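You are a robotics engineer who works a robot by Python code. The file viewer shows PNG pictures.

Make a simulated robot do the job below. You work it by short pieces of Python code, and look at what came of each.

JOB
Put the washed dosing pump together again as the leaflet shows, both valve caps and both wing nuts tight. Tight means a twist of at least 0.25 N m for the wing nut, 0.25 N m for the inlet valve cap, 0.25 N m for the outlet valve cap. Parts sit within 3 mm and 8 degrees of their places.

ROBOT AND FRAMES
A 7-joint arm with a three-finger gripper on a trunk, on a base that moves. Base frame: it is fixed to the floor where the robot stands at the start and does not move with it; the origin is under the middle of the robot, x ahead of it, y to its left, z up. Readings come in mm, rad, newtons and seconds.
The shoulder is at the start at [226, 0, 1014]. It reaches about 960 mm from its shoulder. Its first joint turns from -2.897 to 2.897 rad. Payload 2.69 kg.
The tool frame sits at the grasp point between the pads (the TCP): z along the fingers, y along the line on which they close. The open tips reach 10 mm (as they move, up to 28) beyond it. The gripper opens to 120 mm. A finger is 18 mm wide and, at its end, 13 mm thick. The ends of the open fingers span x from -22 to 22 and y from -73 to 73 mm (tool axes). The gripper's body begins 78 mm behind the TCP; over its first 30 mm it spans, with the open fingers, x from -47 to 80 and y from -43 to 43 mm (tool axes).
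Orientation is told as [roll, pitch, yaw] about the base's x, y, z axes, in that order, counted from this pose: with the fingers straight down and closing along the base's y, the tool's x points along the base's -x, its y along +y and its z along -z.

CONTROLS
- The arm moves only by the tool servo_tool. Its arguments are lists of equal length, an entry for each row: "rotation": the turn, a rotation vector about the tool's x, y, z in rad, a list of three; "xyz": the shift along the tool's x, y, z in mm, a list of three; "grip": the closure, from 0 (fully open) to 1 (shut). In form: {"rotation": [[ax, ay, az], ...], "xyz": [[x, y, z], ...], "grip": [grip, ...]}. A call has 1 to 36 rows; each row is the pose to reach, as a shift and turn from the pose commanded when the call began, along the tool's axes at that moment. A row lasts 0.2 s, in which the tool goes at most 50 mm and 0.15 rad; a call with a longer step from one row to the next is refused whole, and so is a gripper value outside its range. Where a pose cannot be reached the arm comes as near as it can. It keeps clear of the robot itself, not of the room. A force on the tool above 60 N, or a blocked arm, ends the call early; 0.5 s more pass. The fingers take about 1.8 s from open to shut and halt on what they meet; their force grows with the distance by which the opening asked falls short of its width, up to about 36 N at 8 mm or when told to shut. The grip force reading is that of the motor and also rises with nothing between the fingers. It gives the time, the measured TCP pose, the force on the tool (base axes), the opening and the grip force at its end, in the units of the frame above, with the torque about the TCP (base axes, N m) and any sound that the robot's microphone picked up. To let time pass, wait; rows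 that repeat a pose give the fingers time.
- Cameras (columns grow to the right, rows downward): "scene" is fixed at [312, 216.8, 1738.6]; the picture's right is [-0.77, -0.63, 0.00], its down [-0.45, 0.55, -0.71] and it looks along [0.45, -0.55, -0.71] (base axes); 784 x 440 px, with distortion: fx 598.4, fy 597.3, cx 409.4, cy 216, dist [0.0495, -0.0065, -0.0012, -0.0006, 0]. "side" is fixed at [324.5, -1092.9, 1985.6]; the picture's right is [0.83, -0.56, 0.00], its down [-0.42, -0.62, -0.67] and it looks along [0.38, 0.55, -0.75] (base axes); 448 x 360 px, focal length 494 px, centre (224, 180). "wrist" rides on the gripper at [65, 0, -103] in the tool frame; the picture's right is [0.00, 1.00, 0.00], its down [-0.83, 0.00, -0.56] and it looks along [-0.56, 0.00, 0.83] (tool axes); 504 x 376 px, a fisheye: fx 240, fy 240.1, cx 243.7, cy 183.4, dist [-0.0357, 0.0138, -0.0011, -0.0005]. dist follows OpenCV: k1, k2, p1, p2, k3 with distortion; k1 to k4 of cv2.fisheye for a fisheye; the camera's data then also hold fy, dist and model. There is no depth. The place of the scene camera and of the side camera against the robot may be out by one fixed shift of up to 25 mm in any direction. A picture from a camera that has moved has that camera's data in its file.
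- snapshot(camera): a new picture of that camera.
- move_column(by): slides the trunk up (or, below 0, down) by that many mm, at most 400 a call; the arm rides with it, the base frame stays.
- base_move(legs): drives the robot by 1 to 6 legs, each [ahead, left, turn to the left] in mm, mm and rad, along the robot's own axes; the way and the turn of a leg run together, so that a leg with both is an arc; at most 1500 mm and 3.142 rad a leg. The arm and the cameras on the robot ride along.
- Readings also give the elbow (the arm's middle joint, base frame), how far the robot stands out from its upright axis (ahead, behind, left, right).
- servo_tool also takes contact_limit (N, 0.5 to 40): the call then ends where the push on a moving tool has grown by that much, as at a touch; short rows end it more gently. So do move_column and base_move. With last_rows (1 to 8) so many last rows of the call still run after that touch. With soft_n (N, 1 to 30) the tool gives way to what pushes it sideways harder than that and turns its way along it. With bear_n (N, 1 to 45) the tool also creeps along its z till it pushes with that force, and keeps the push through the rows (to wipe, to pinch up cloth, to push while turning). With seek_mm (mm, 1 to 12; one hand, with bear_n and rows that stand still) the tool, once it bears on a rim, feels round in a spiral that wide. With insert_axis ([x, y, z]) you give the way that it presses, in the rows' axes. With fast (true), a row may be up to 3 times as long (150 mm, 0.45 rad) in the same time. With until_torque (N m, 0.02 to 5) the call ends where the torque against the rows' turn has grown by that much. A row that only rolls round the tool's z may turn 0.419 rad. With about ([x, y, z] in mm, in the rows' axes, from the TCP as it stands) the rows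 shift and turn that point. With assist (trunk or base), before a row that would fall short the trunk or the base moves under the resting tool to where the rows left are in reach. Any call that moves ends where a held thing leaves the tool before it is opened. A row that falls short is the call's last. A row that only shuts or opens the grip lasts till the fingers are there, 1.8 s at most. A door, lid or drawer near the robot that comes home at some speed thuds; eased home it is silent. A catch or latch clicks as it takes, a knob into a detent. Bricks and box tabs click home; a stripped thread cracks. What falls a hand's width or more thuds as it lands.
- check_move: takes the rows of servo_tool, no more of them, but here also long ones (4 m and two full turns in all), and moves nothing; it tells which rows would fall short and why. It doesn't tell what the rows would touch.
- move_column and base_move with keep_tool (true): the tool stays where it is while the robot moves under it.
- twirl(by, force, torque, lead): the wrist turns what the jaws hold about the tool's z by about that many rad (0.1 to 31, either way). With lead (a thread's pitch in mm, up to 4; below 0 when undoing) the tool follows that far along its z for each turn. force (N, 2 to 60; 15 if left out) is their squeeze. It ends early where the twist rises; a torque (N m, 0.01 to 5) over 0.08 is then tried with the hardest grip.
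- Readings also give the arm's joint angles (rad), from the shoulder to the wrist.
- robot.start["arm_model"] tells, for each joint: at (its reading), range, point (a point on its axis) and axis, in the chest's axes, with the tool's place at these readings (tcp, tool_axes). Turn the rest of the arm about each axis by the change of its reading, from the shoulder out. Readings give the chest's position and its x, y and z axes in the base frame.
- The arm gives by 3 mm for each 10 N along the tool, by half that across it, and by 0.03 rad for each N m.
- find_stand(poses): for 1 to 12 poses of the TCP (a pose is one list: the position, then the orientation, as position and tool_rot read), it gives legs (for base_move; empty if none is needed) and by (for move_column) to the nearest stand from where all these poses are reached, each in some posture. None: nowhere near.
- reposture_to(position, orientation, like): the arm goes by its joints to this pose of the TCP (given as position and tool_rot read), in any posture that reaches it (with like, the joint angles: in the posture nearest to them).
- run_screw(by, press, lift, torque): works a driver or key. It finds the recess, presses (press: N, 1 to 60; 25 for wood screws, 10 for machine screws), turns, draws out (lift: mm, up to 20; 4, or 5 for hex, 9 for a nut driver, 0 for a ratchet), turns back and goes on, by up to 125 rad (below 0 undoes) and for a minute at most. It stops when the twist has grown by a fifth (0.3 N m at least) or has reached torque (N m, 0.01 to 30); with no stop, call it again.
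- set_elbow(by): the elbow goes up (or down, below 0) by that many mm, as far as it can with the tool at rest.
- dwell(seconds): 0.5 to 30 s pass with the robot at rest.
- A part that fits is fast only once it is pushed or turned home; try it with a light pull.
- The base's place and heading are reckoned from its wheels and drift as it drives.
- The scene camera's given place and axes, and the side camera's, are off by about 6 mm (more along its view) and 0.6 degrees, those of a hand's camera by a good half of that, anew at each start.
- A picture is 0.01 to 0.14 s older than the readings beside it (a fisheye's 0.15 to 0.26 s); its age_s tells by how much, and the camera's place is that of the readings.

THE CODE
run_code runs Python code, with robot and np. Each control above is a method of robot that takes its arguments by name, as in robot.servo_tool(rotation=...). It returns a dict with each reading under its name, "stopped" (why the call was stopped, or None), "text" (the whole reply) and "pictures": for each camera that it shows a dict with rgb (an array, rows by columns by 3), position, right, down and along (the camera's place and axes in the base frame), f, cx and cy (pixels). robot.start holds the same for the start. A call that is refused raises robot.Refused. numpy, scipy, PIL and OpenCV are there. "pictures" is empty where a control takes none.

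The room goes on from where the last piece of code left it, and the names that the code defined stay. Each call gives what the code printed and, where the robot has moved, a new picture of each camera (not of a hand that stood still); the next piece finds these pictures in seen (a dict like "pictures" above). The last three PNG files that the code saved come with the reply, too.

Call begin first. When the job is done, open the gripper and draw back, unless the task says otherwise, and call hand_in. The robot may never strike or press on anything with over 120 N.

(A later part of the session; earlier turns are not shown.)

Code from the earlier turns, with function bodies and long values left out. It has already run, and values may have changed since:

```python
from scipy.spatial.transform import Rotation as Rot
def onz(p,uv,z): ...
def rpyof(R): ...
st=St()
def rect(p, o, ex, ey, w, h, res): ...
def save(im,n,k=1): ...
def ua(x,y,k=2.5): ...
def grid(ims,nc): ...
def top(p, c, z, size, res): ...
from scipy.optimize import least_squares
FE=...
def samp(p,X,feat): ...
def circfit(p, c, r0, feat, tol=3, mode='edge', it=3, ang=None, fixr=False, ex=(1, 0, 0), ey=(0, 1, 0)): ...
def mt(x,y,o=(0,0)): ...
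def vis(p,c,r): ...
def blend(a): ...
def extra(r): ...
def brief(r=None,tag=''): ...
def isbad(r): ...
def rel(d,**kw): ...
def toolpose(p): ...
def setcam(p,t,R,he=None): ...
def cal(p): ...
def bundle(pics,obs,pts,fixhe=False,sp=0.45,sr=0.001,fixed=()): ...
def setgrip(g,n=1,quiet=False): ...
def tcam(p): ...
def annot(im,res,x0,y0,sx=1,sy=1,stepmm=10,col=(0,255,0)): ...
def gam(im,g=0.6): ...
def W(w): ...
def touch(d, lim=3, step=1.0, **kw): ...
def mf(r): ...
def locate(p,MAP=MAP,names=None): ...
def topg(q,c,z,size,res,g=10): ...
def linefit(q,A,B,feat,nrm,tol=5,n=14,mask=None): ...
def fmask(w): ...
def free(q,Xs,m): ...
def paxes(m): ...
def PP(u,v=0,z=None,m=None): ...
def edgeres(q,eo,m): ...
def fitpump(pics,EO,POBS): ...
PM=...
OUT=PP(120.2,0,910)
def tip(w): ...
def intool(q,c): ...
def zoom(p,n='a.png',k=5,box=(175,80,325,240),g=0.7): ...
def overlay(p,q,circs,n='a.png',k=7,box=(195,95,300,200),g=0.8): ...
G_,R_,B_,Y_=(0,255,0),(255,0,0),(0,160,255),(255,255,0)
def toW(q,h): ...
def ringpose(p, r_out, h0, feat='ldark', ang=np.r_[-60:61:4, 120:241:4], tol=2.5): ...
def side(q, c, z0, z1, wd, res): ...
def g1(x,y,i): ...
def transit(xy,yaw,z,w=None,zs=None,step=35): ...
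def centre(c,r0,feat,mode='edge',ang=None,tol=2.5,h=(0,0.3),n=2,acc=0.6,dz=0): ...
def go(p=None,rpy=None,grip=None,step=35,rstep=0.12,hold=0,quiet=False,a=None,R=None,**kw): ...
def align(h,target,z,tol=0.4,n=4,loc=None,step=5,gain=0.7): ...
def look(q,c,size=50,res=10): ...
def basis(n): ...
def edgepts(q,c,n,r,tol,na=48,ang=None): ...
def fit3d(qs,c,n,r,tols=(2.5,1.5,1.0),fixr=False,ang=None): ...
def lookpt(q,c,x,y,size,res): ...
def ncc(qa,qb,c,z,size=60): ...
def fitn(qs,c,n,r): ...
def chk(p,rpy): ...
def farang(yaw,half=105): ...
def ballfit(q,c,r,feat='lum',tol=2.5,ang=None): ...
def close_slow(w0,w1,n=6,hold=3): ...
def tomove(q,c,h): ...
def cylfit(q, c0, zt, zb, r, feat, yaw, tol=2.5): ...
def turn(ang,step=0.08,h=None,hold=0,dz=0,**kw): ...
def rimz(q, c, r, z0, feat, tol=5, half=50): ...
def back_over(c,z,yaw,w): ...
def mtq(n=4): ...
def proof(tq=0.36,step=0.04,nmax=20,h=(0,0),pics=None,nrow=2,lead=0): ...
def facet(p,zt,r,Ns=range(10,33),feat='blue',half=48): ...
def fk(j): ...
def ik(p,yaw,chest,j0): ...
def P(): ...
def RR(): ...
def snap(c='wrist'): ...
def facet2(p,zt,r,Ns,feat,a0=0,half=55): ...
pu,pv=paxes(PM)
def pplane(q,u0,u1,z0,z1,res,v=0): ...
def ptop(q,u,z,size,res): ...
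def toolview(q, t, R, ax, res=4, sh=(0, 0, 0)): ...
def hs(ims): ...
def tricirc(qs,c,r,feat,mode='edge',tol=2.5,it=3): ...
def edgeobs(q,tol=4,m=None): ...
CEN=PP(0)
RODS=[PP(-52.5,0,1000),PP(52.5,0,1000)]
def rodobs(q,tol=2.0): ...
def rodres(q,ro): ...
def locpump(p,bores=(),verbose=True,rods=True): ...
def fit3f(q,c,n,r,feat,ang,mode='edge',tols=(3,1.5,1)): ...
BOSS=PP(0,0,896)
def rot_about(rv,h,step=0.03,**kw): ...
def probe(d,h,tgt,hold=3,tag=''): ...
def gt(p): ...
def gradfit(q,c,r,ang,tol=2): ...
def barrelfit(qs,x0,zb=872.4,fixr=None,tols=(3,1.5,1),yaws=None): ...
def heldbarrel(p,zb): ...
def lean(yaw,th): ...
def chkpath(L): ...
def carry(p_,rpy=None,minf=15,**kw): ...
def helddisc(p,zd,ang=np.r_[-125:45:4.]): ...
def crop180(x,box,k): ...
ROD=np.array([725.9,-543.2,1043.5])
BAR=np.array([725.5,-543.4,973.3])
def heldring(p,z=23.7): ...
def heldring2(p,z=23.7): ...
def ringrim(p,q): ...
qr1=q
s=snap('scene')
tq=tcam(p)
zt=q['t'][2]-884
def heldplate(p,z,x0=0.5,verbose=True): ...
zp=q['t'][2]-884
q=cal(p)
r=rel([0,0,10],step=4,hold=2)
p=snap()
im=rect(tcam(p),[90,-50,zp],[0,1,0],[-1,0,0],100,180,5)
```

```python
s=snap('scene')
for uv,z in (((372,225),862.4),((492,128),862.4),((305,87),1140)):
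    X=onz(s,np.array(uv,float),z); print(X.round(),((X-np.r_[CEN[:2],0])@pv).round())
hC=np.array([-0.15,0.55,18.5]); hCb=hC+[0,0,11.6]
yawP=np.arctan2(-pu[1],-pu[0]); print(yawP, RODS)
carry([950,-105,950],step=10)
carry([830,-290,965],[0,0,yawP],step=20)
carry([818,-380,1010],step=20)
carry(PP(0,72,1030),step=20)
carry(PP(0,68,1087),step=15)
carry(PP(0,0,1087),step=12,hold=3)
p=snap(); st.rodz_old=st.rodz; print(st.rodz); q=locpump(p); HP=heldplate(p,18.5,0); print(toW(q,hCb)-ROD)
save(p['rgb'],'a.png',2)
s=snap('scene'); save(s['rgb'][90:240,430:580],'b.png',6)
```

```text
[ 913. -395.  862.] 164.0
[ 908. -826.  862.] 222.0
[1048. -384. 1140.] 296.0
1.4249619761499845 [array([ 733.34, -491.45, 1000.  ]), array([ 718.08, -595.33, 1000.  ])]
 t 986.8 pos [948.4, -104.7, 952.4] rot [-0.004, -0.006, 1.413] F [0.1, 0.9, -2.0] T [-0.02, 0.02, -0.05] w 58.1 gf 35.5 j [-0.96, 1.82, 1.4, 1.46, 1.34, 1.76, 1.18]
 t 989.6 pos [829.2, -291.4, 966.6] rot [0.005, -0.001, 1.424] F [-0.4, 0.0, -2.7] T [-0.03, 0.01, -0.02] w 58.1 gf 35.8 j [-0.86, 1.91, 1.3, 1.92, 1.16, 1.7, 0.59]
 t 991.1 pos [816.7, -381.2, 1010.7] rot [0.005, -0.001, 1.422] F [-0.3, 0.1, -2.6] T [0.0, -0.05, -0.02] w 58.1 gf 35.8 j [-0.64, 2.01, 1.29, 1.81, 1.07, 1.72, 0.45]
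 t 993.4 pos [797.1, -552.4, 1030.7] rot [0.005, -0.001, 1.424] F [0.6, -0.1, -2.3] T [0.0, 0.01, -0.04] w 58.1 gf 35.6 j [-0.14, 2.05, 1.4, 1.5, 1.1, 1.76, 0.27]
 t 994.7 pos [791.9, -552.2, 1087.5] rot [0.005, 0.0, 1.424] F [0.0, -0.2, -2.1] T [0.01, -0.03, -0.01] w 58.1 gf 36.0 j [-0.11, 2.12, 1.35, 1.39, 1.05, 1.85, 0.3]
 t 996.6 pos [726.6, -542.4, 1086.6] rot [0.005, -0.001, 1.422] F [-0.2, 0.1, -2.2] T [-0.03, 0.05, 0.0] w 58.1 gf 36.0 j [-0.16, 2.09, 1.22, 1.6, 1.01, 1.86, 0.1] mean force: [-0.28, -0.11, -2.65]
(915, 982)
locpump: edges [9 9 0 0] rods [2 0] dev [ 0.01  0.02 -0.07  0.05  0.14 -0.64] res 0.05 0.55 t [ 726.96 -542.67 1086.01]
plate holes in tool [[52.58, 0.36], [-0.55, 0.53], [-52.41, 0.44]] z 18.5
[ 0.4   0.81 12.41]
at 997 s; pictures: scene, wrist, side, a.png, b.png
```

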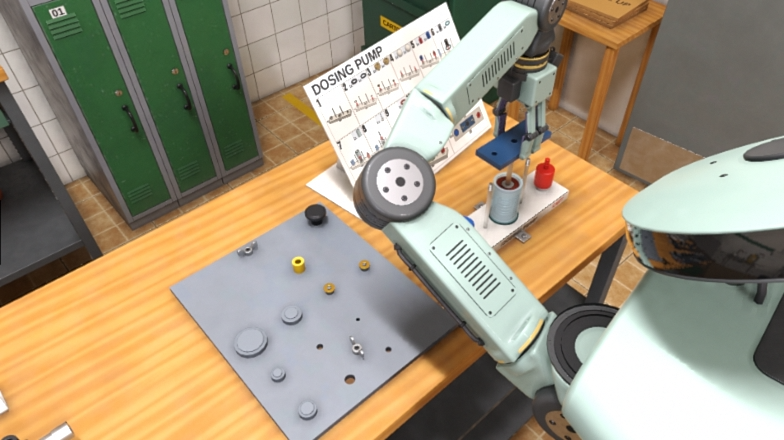

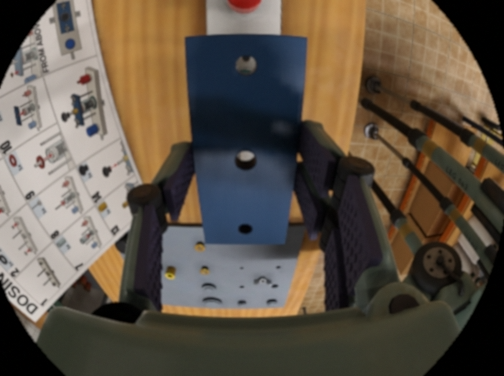

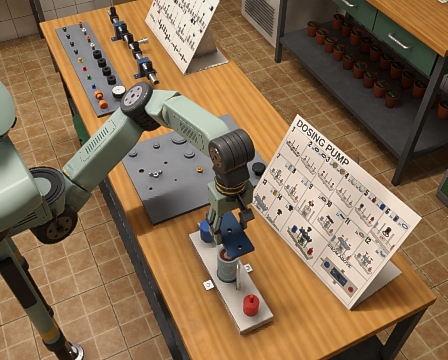

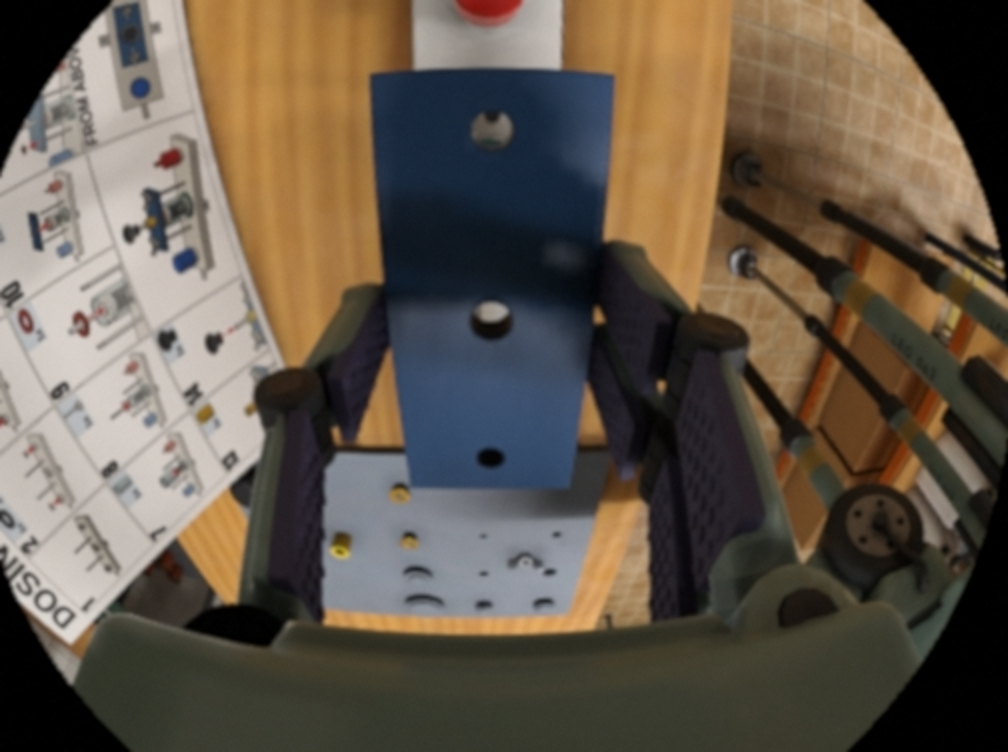

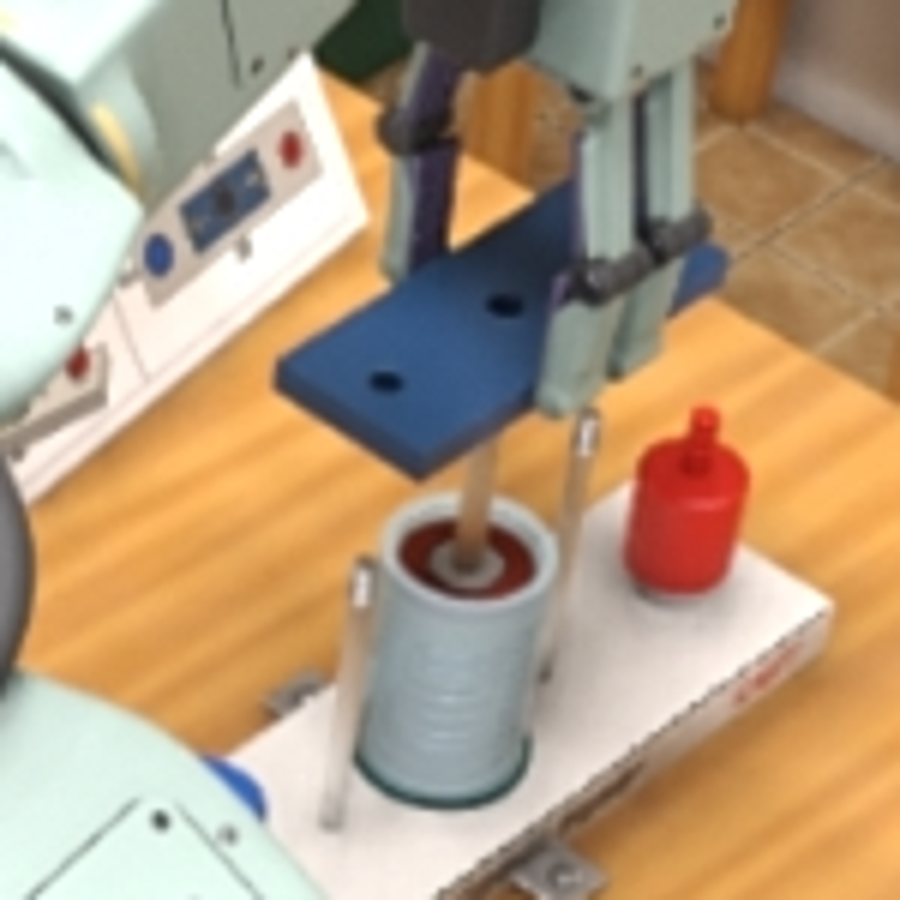

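```python
print(onz(qr1,np.array([190+440/8-.5,80+897/8-.5]),1043), gradfit(qr1,ROD,4.85,np.r_[-70:200:8.],tol=1.5))
ZTv=1000
def locplate(p,verbose=True):
    t,R=toolpose(p); q=setcam(p,t,R)
    for it in range(2):
        eo=[e for e in edgeobs(q,3 if it==0 else 1.5)]
        def un(d): return setcam(p,t+d[:3],Rot.from_rotvec(d[3:]/1000).as_matrix()@R)
        def f(d):
            c=un(d); return np.concatenate([d[:3]/0.6,d[3:5]/1.5,d[5:]/1.5,edgeres(c,eo,PM)/0.5])
        so=least_squares(f,np.zeros(6),loss='soft_l1'); q=un(so.x)
    if verbose: print('locplate',len(eo),so.x.round(2),np.median(abs(edgeres(q,eo,PM))).round(2),q['t'].round(2),rpyof(q['Rt']).round(4))
    return q
r=go(st.cp+[-0.5,-0.8,-9.5],[-0.003,0,yawP+0.001],step=4,hold=3,a=0)
p=snap(); q=locplate(p); print(toW(q,hCb)-ROD)
overlay(p,q,[(RODS[1],4,G_),(np.r_[OUT[:2],942],17.5,G_),(np.r_[OUT[:2],905],17.5,B_),(np.r_[BAR[:2],887],30.5,R_)],'a.png',k=8,box=(190,0,305,90))
```

```text
[ 726.32 -542.43 1043.  ] (array([ 725.97, -542.28, 1043.5 ]), np.float64(0.17284245725051406))
 t 997.9 pos [725.0, -543.9, 1077.5] rot [-0.003, 0.002, 1.429] F [0.0, 0.4, -2.1] T [0.01, 0.04, -0.01] w 58.1 gf 35.5 j [-0.17, 2.08, 1.23, 1.63, 1.02, 1.84, 0.09] mean force: [-0.1, 0.1, -2.55]
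locplate 18 [-0.38  0.05 -0.12  0.12  0.41 -0.25] 0.08 [ 726.24 -543.99 1077.11] [-0.    0.    1.43]
[-0.11 -0.6   3.51]
at 998 s; pictures: scene, wrist, side, a.png
```

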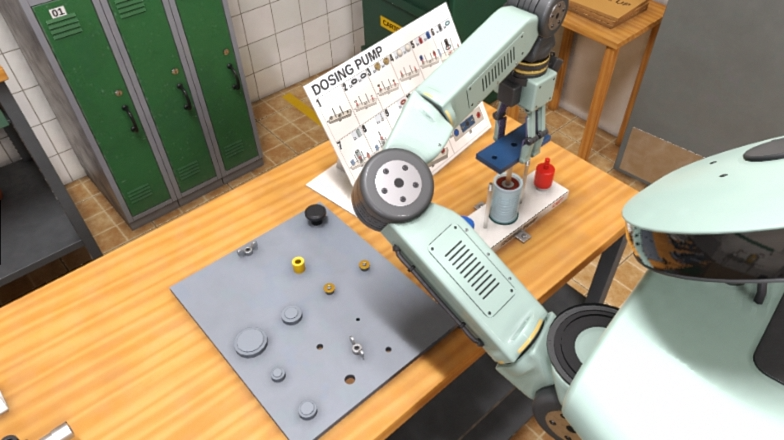

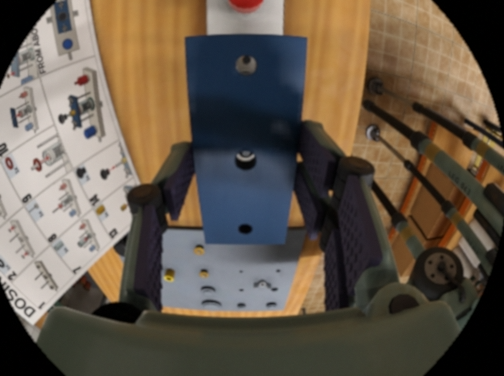

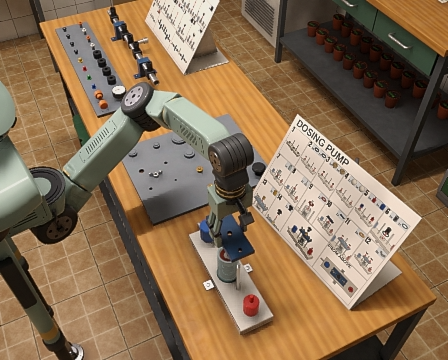

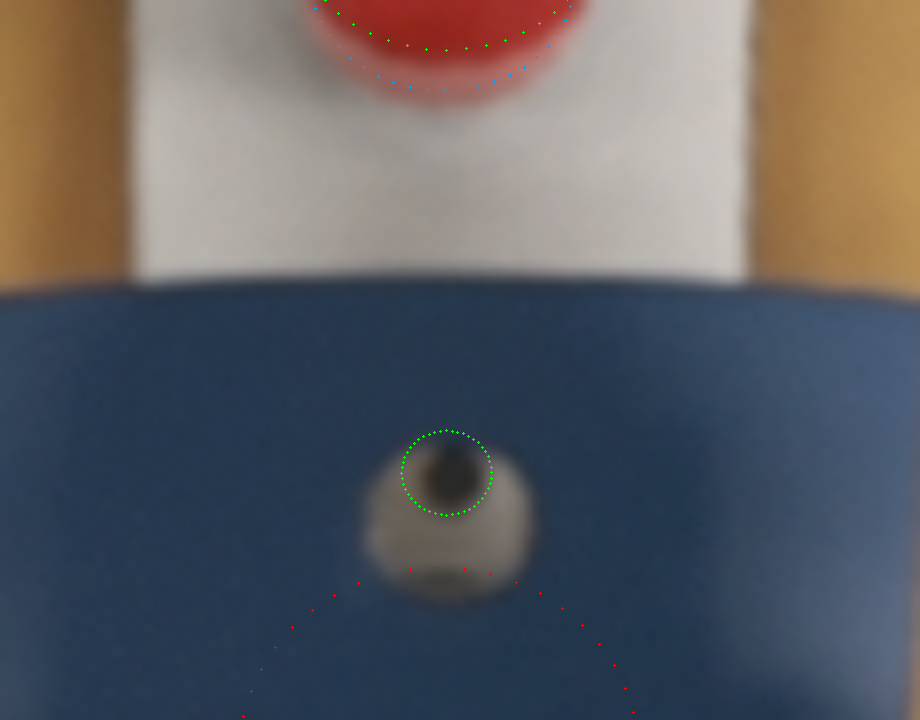

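```python
r=rel([-0.1,0.8,0],hold=2,a=0,quiet=True)
p=snap(); q=locplate(p); print(toW(q,hCb)-ROD)
r=touch([0,0,-17],lim=1.5,step=1.0,hold=2)
p=snap(); q=locplate(p); print(toW(q,hCb)-ROD); heldplate(p,18.5,0)
overlay(p,q,[(RODS[1],2.7,G_),(ROD,4.85,R_)],'a.png',k=6,box=(190,30,305,190))
s=snap('scene'); save(s['rgb'][90:240,430:580],'b.png',6)
```

```text
locplate 18 [-1.13  0.08 -0.28  0.25  0.71 -0.33] 0.08 [ 725.73 -543.34 1077.42] [-0.    0.    1.43]
[-0.63  0.04  3.82]
 t 1002.8 pos [726.0, -543.4, 1060.3] rot [-0.003, 0.002, 1.429] F [0.3, -0.4, -1.6] T [0.02, 0.03, -0.01] w 58.1 gf 35.7 j [-0.18, 2.06, 1.24, 1.67, 1.04, 1.81, 0.08] mean force: [0.37, -0.21, -2.2]
locplate 17 [-0.51  0.06 -0.12  0.14  0.45 -0.22] 0.08 [ 725.44 -543.67 1059.79] [-0.    0.    1.43]
[ -0.9   -0.3  -13.81]
plate holes in tool [[52.89, 0.39], [-0.66, -0.23], [-52.37, 0.41]] z 18.5
at 1003 s; pictures: scene, wrist, side, a.png, b.png
```

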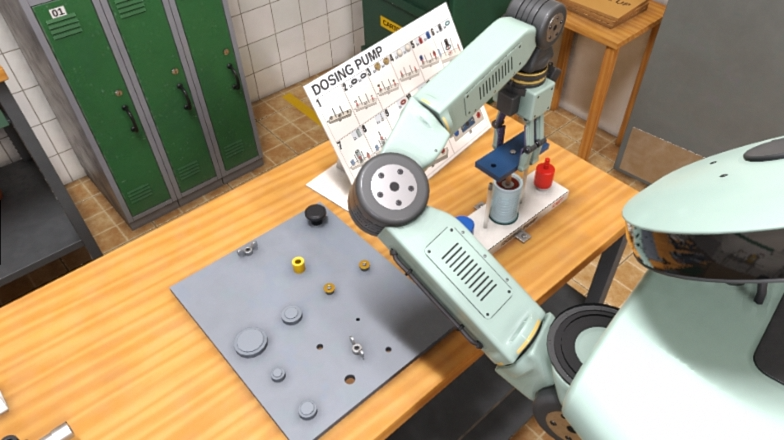

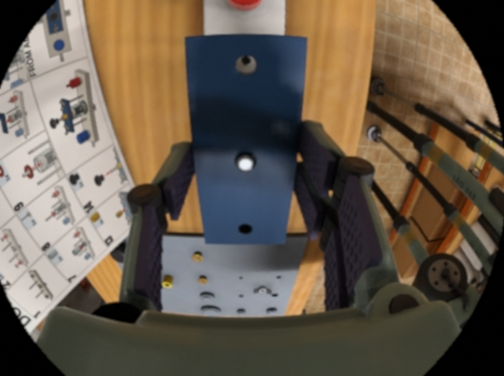

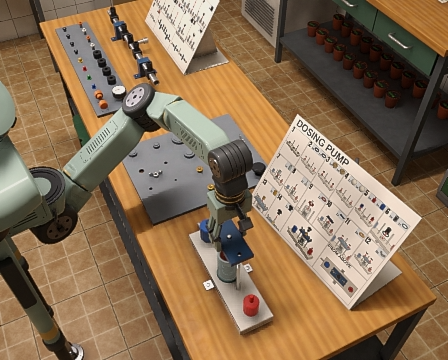

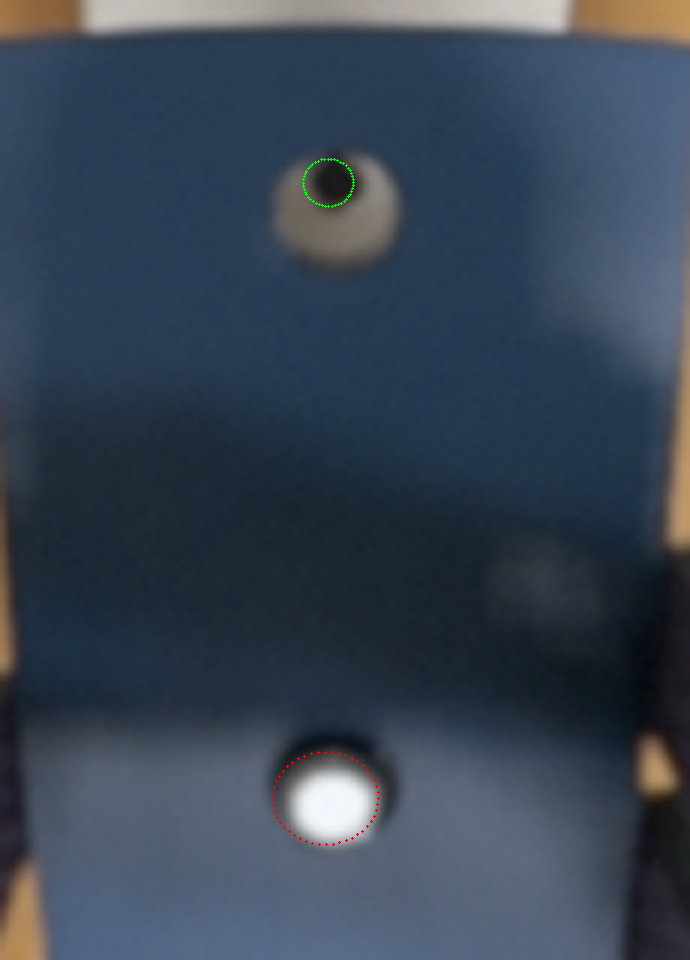

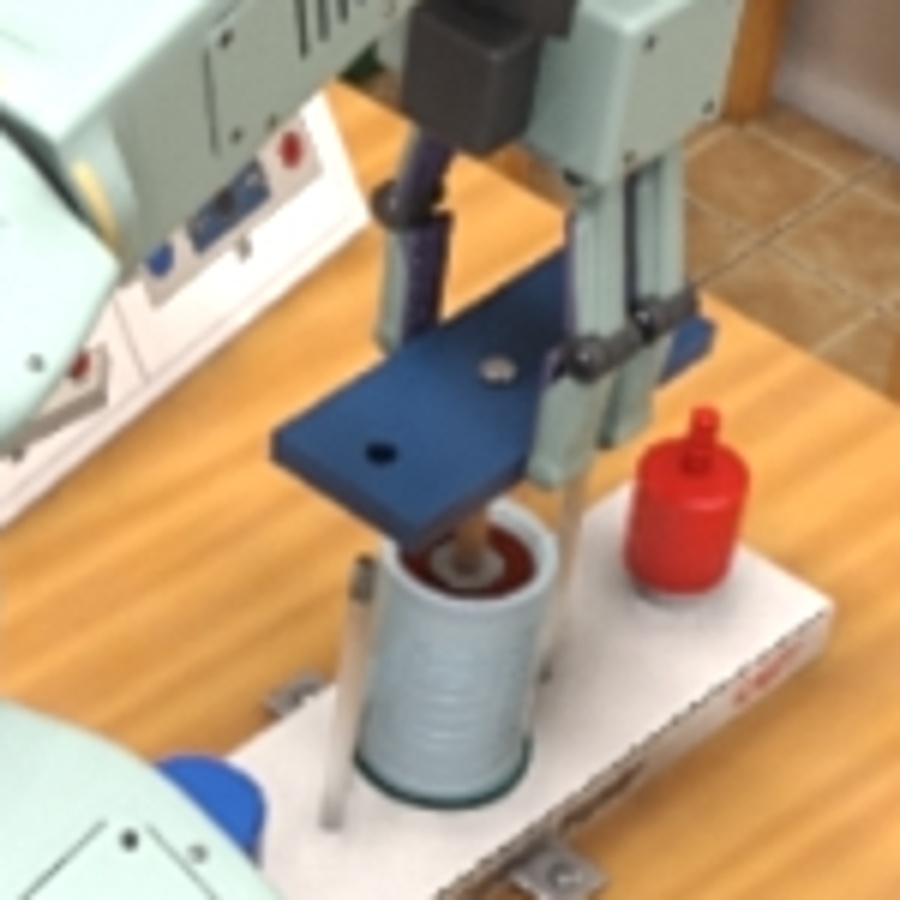

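```python
r=touch([0.2,0.1,-27],lim=1.5,step=2.0,hold=2)
p=snap(); q=locplate(p); print(toW(q,hCb)-ROD)
tq=tcam(p); zr=q['t'][2]-1000
a=circfit(tq,[52.5,0.4,zr],2.6,'dark',tol=1.2); print('near rod top in tool',a)
print('pred near',intool(q,RODS[1]),'far',intool(q,RODS[0]))
im=rect(tq,[62.5,-10,zr],[0,1,0],[-1,0,0],20,20,30); save(annot(gam(im,0.6),30,-10,62.5,1,-1,2),'a.png')
s=snap('scene'); save(s['rgb'][120:240,445:565],'b.png',8)
```

```text
t 1006.2 pos [725.1, -542.7, 1031.5] rot [-0.003, 0.002, 1.429] F [-0.1, 1.0, -2.9] T [-0.02, 0.02, 0.0] w 58.1 gf 35.4 j [-0.19, 2.02, 1.27, 1.73, 1.07, 1.77, 0.06] mean force: [0.06, -0.18, -2.53]
locplate 15 [ 0.11 -0.02 -0.09  0.04 -0.11  0.02] 0.01 [ 726.36 -542.96 1032.24] [-0.    0.    1.43]
[  0.01   0.44 -41.37]
near rod top in tool (array([52.84,  1.7 , 32.24]), np.float64(2.968193795235208), 0.10558232333982764)
pred near [53.    0.83 32.27] far [-52.     0.51  32.2 ]
at 1006 s; pictures: scene, wrist, side, a.png, b.png
```

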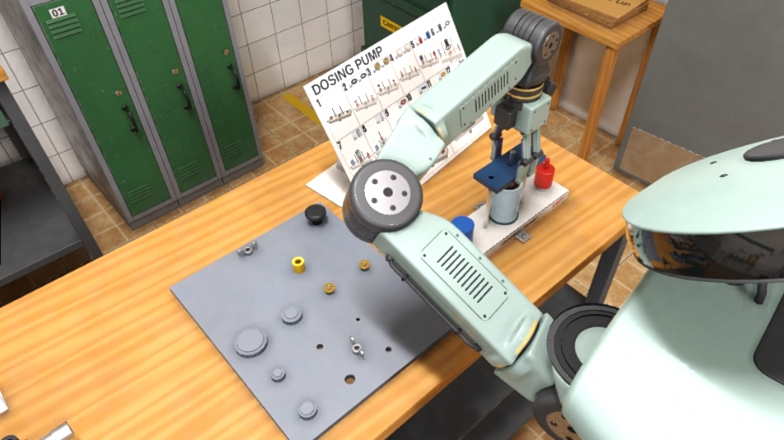

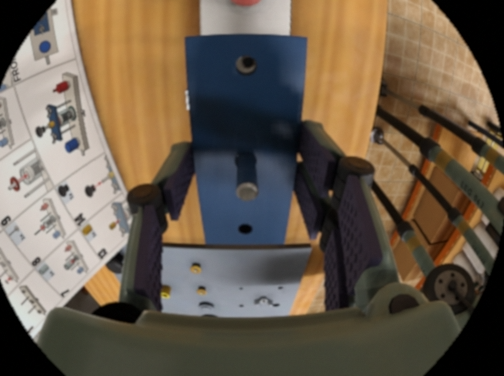

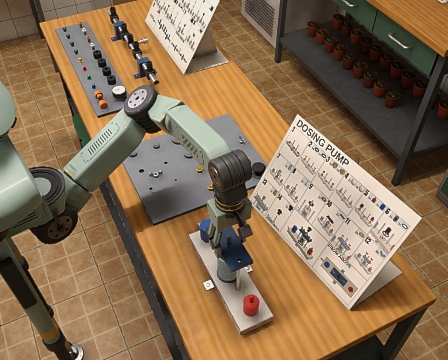

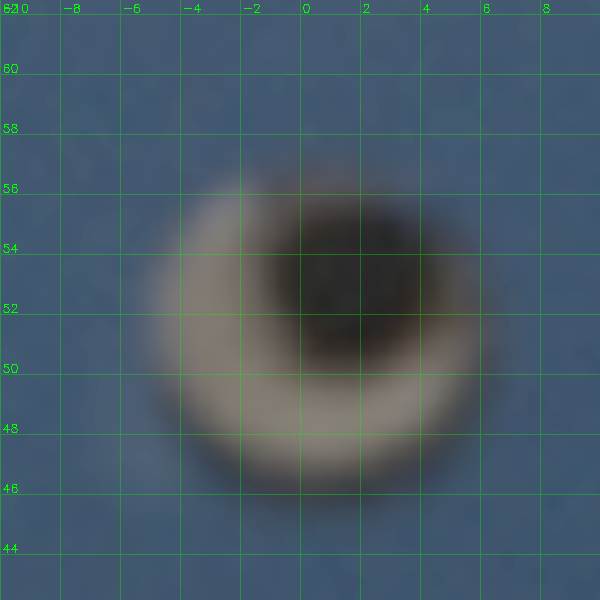

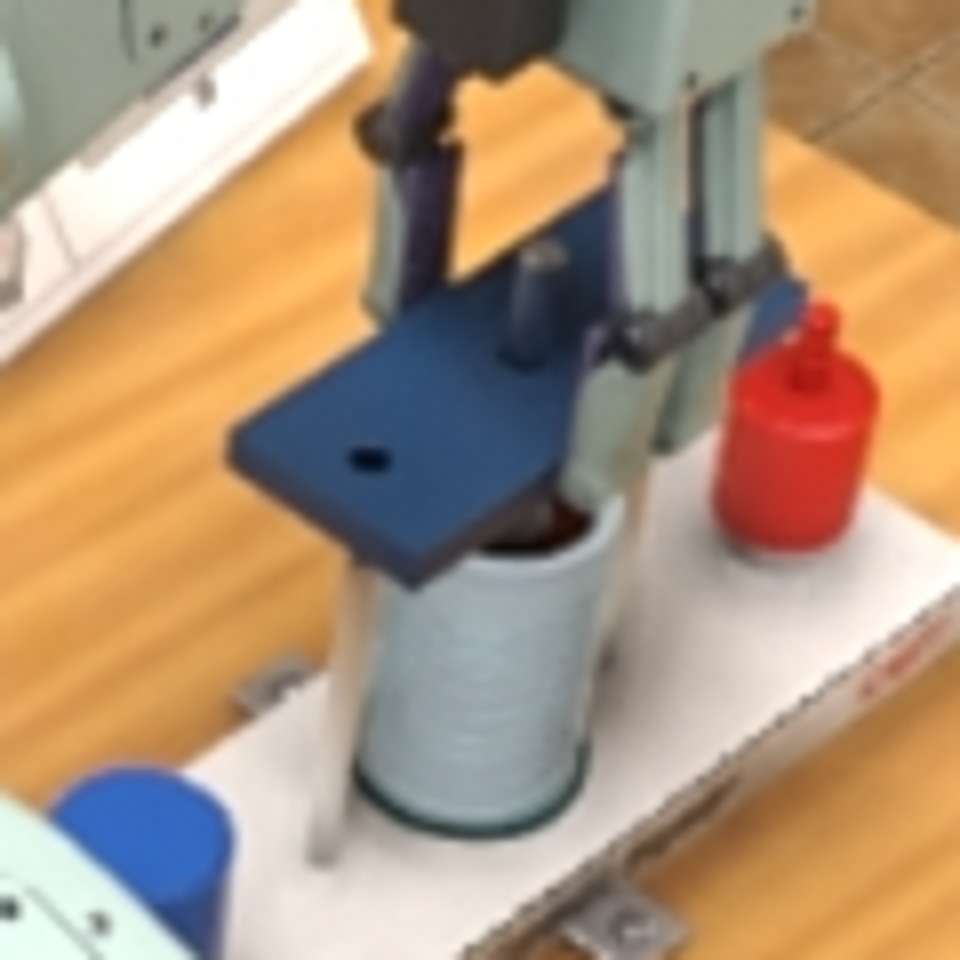

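```python
def nearrod(p,q):
    tq=tcam(p); zr=q['t'][2]-1000
    a=circfit(tq,[52.6,0.8,zr],2.8,'dark',tol=1.2); print('near rod top in tool',a[0].round(2),round(a[1],2),'pred near',intool(q,RODS[1]).round(2),'far',intool(q,RODS[0]).round(2)); return a[0]
r=rel(st.cR@np.array([0.3,0.8,0]),hold=2,a=0)
p=snap(); q=locplate(p); a=nearrod(p,q)
r=touch([0,0,-10],lim=2,step=0.8,hold=2)
p=snap(); q=locplate(p); a=nearrod(p,q)
if not isbad(r):
    r=touch([0,0,-22],lim=3,step=1.0,hold=2)
    p=snap(); q=locplate(p); print(toW(q,hCb))
save(p['rgb'],'a.png',2)
s=snap('scene'); save(s['rgb'][120:240,445:565],'b.png',8)
```

```text
t 1006.9 pos [724.3, -543.4, 1032.4] rot [-0.003, 0.002, 1.429] F [-0.2, 0.5, -2.2] T [0.01, 0.02, 0.0] w 58.1 gf 35.5 j [-0.19, 2.03, 1.27, 1.73, 1.07, 1.77, 0.06] mean force: [-0.05, -0.03, -2.5]
locplate 14 [ 0.06 -0.01 -0.36  0.16 -0.08  0.03] 0.09 [ 725.53 -543.91 1031.84] [-0.    0.    1.43]
near rod top in tool [51.8   1.04 31.84] 2.85 pred near [51.96  0.14 31.84] far [-53.04  -0.21  31.84]
 t 1010.1 pos [724.1, -542.8, 1023.0] rot [-0.003, 0.002, 1.429] F [0.7, 0.1, -1.9] T [-0.02, 0.01, -0.02] w 58.1 gf 35.8 j [-0.19, 2.01, 1.28, 1.74, 1.08, 1.75, 0.05] mean force: [0.2, -0.04, -2.41]
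locplate 14 [ 0.03 -0.   -0.07  0.04 -0.03  0.03] 0.1 [ 725.66 -543.65 1022.57] [-0.    0.    1.43]
near rod top in tool [52.56  1.06 22.57] 3.77 pred near [52.2   0.24 22.66] far [-52.8   -0.11  22.48]
 t 1015.1 pos [724.5, -542.7, 1003.1] rot [-0.003, 0.002, 1.429] F [-0.3, -0.1, -3.2] T [-0.02, 0.01, -0.01] w 58.1 gf 35.7 j [-0.2, 1.99, 1.3, 1.78, 1.1, 1.72, 0.04] stopped in row 22: the force on the tool changed by as much as was asked; the commanded pose now lies on the row's line, as far along as the tool got
locplate 14 [ 0.12 -0.02  0.05 -0.04 -0.09  0.08] 0.1 [ 725.   -542.6  1002.95] [-0.    0.    1.43]
[ 724.57 -542.44  972.85]
at 1015 s; pictures: scene, wrist, side, a.png, b.png
```

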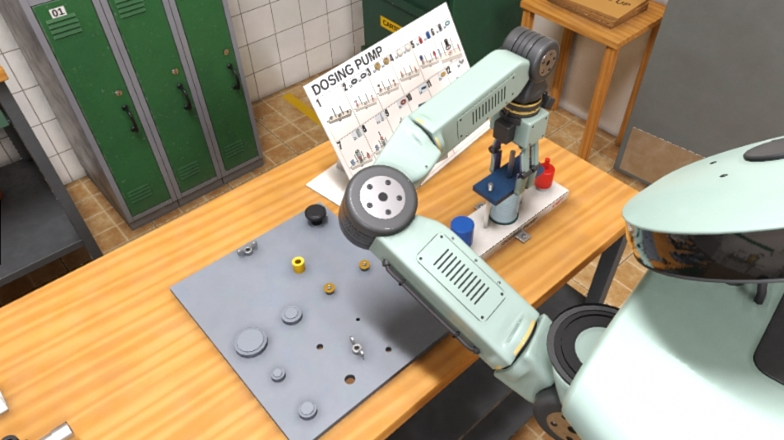

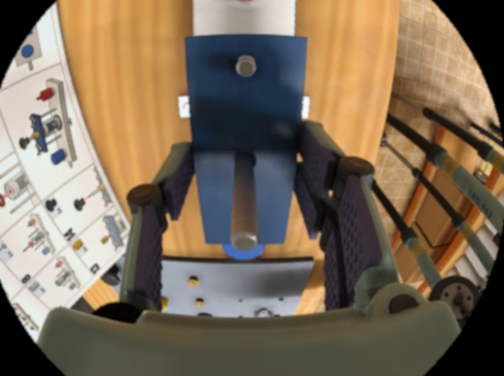

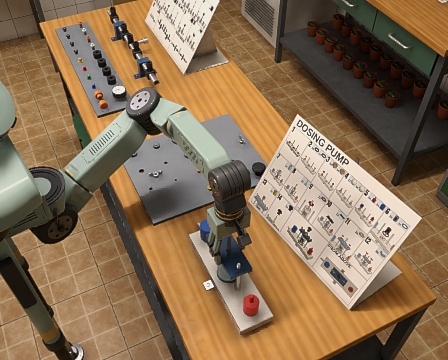

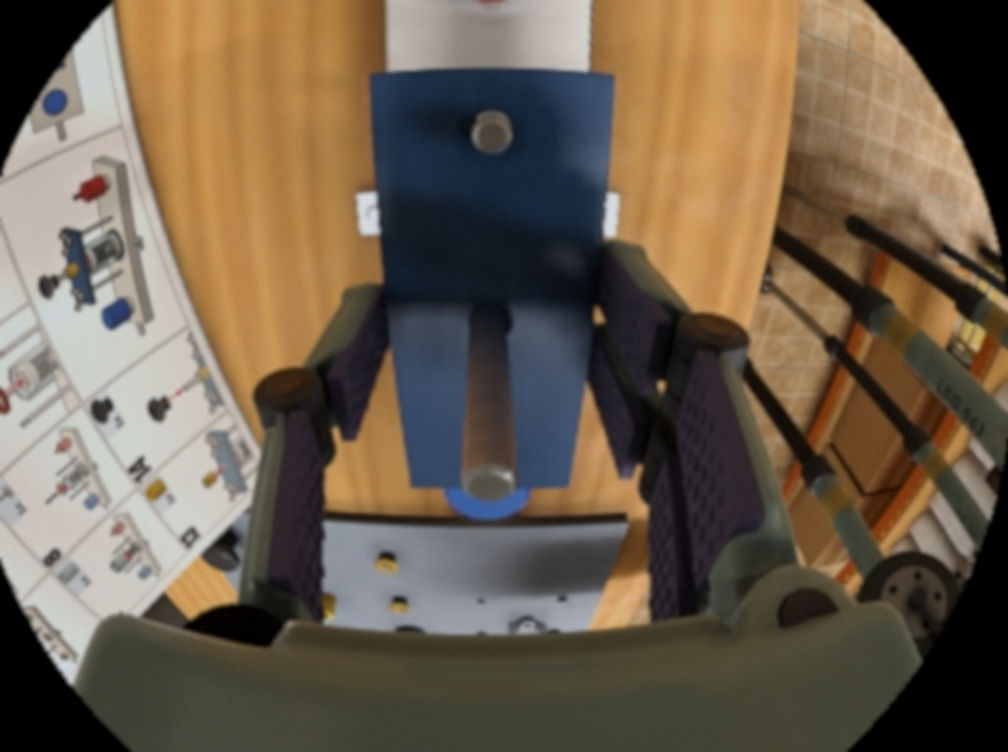

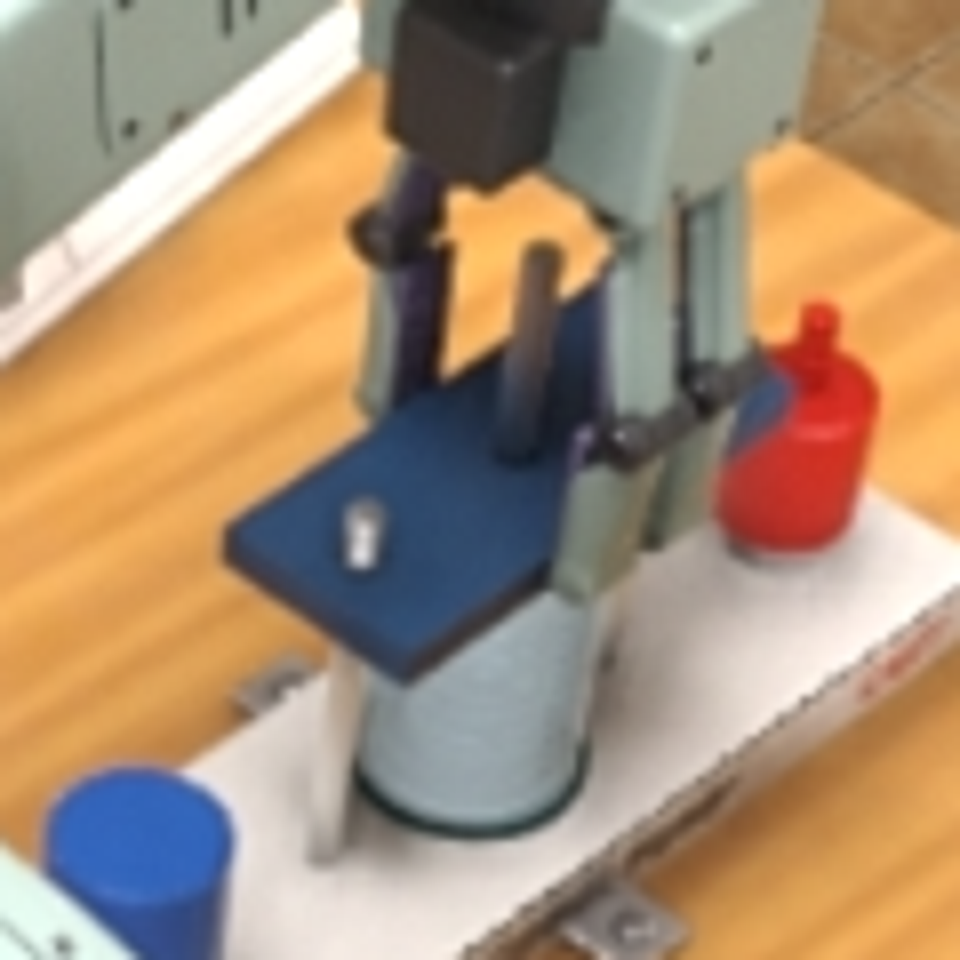

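```python
r=touch([0,0,-4],lim=7,step=0.7)
setgrip(W(68),n=2)
r=rel([0,0,25],step=6,quiet=True)
r=go([BOSS[0],BOSS[1],1088],step=12,hold=2)
p=snap(); q=locplate(p); pt1=p; qt1=q
save(ptop(q,0,984.5,170,5),'a.png')
s=snap('scene'); save(s['rgb'][120:240,445:565],'b.png',8)
```

```text
t 1016.9 pos [724.3, -542.9, 1003.0] rot [-0.003, 0.002, 1.429] F [-0.8, -0.6, -1.8] T [0.03, -0.05, 0.02] w 58.1 gf 36.0 j [-0.2, 1.99, 1.31, 1.78, 1.1, 1.72, 0.04] stopped in row 6: the force on the tool changed by as much as was asked; the commanded pose now lies on the row's line, as far along as the tool got
 t 1017.6 pos [724.2, -542.9, 1003.1] rot [-0.003, 0.002, 1.429] F [0.0, -0.8, 0.6] T [0.01, 0.0, 0.01] w 67.6 gf 0.0 j [-0.2, 1.99, 1.31, 1.78, 1.1, 1.72, 0.04] mean force: [-0.02, 0.05, -0.48]
 t 1020.6 pos [725.7, -542.8, 1087.3] rot [-0.002, 0.002, 1.429] F [0.7, 0.2, -0.3] T [-0.02, 0.03, -0.02] w 67.6 gf 0.0 j [-0.16, 2.09, 1.22, 1.61, 1.01, 1.86, 0.1] mean force: [-0.04, -0.4, -0.04]
locplate 82 [-0.88  0.32 -0.61  0.29  0.74 -0.03] 0.08 [ 725.45 -542.72 1086.87] [-0.    0.    1.43]
at 1021 s; pictures: scene, wrist, side, a.png, b.png
```

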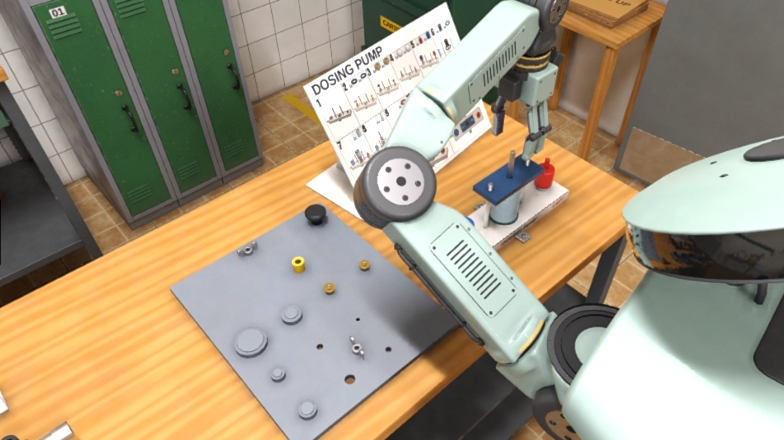

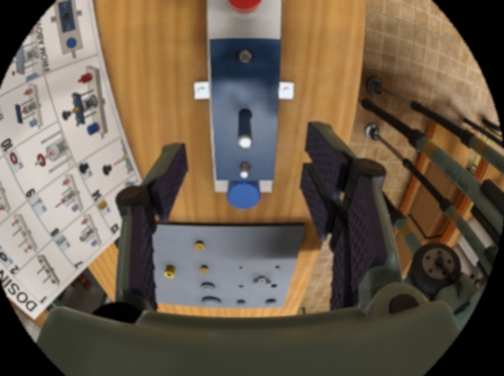

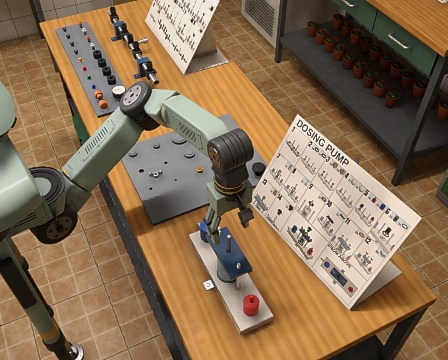

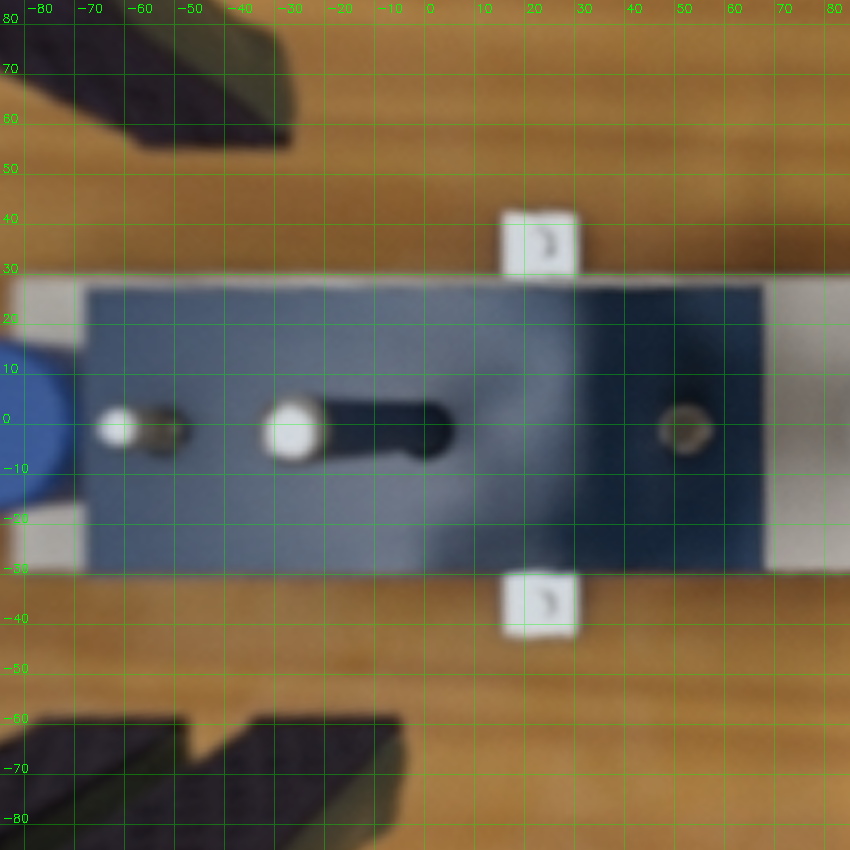

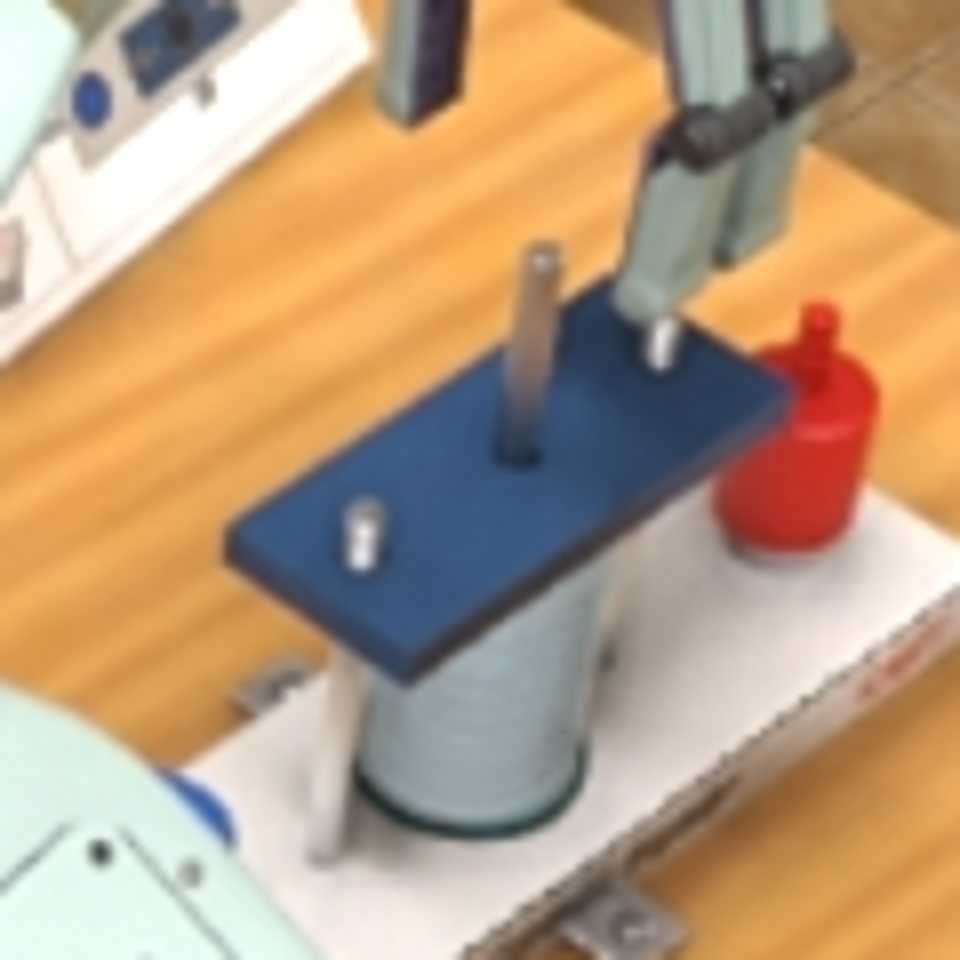

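```python
TV=[pt1]
setgrip(W(30),quiet=True)
r=go(np.r_[RODS[1][:2],1088],step=20,quiet=True); assert not isbad(r)
r=go(np.r_[RODS[1][:2],1040],step=12,hold=3); assert not isbad(r)
TV.append(snap())
r=go(np.r_[RODS[1][:2],1088],step=15,quiet=True); assert not isbad(r)
r=go(np.r_[RODS[0][:2],1088],step=20,quiet=True); assert not isbad(r)
r=go(np.r_[RODS[0][:2],1040],step=12,hold=3); assert not isbad(r)
TV.append(snap())
save(TV[1]['rgb'],'a.png',2); save(TV[2]['rgb'],'b.png',2)
print(list(FE.keys())); print(PM)
```

```text
t 1024.2 pos [717.4, -594.3, 1039.5] rot [-0.003, 0.002, 1.429] F [-0.6, -0.2, -0.1] T [-0.01, -0.01, -0.01] w 29.5 gf 0.1 j [-0.03, 2.05, 1.34, 1.59, 1.08, 1.77, 0.04] mean force: [-0.09, -0.07, -0.62]
 t 1028.8 pos [732.7, -491.3, 1040.2] rot [-0.003, 0.002, 1.429] F [0.0, 0.0, -0.2] T [0.02, -0.04, -0.01] w 29.5 gf 0.0 j [-0.34, 2.01, 1.2, 1.81, 1.04, 1.8, 0.1] mean force: [-0.28, 0.09, -0.27]
['red', 'green', 'yel', 'dark', 'lum', 'blue', 'white', 'ldark', 'chroma']
{'c': array([ 725.71, -543.39]), 'th': np.float64(-0.14583435064491201), 'z': np.float64(883.9149204269803), 'L': np.float64(155.23244262741196), 'Wd': np.float64(44.5718681319437), 'ui': np.float64(-120.20962767638184), 'uo': np.float64(120.15770366507799), 'zn': np.float64(910.0489480311556)}
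at 1029 s; pictures: scene, wrist, side, a.png, b.png
```

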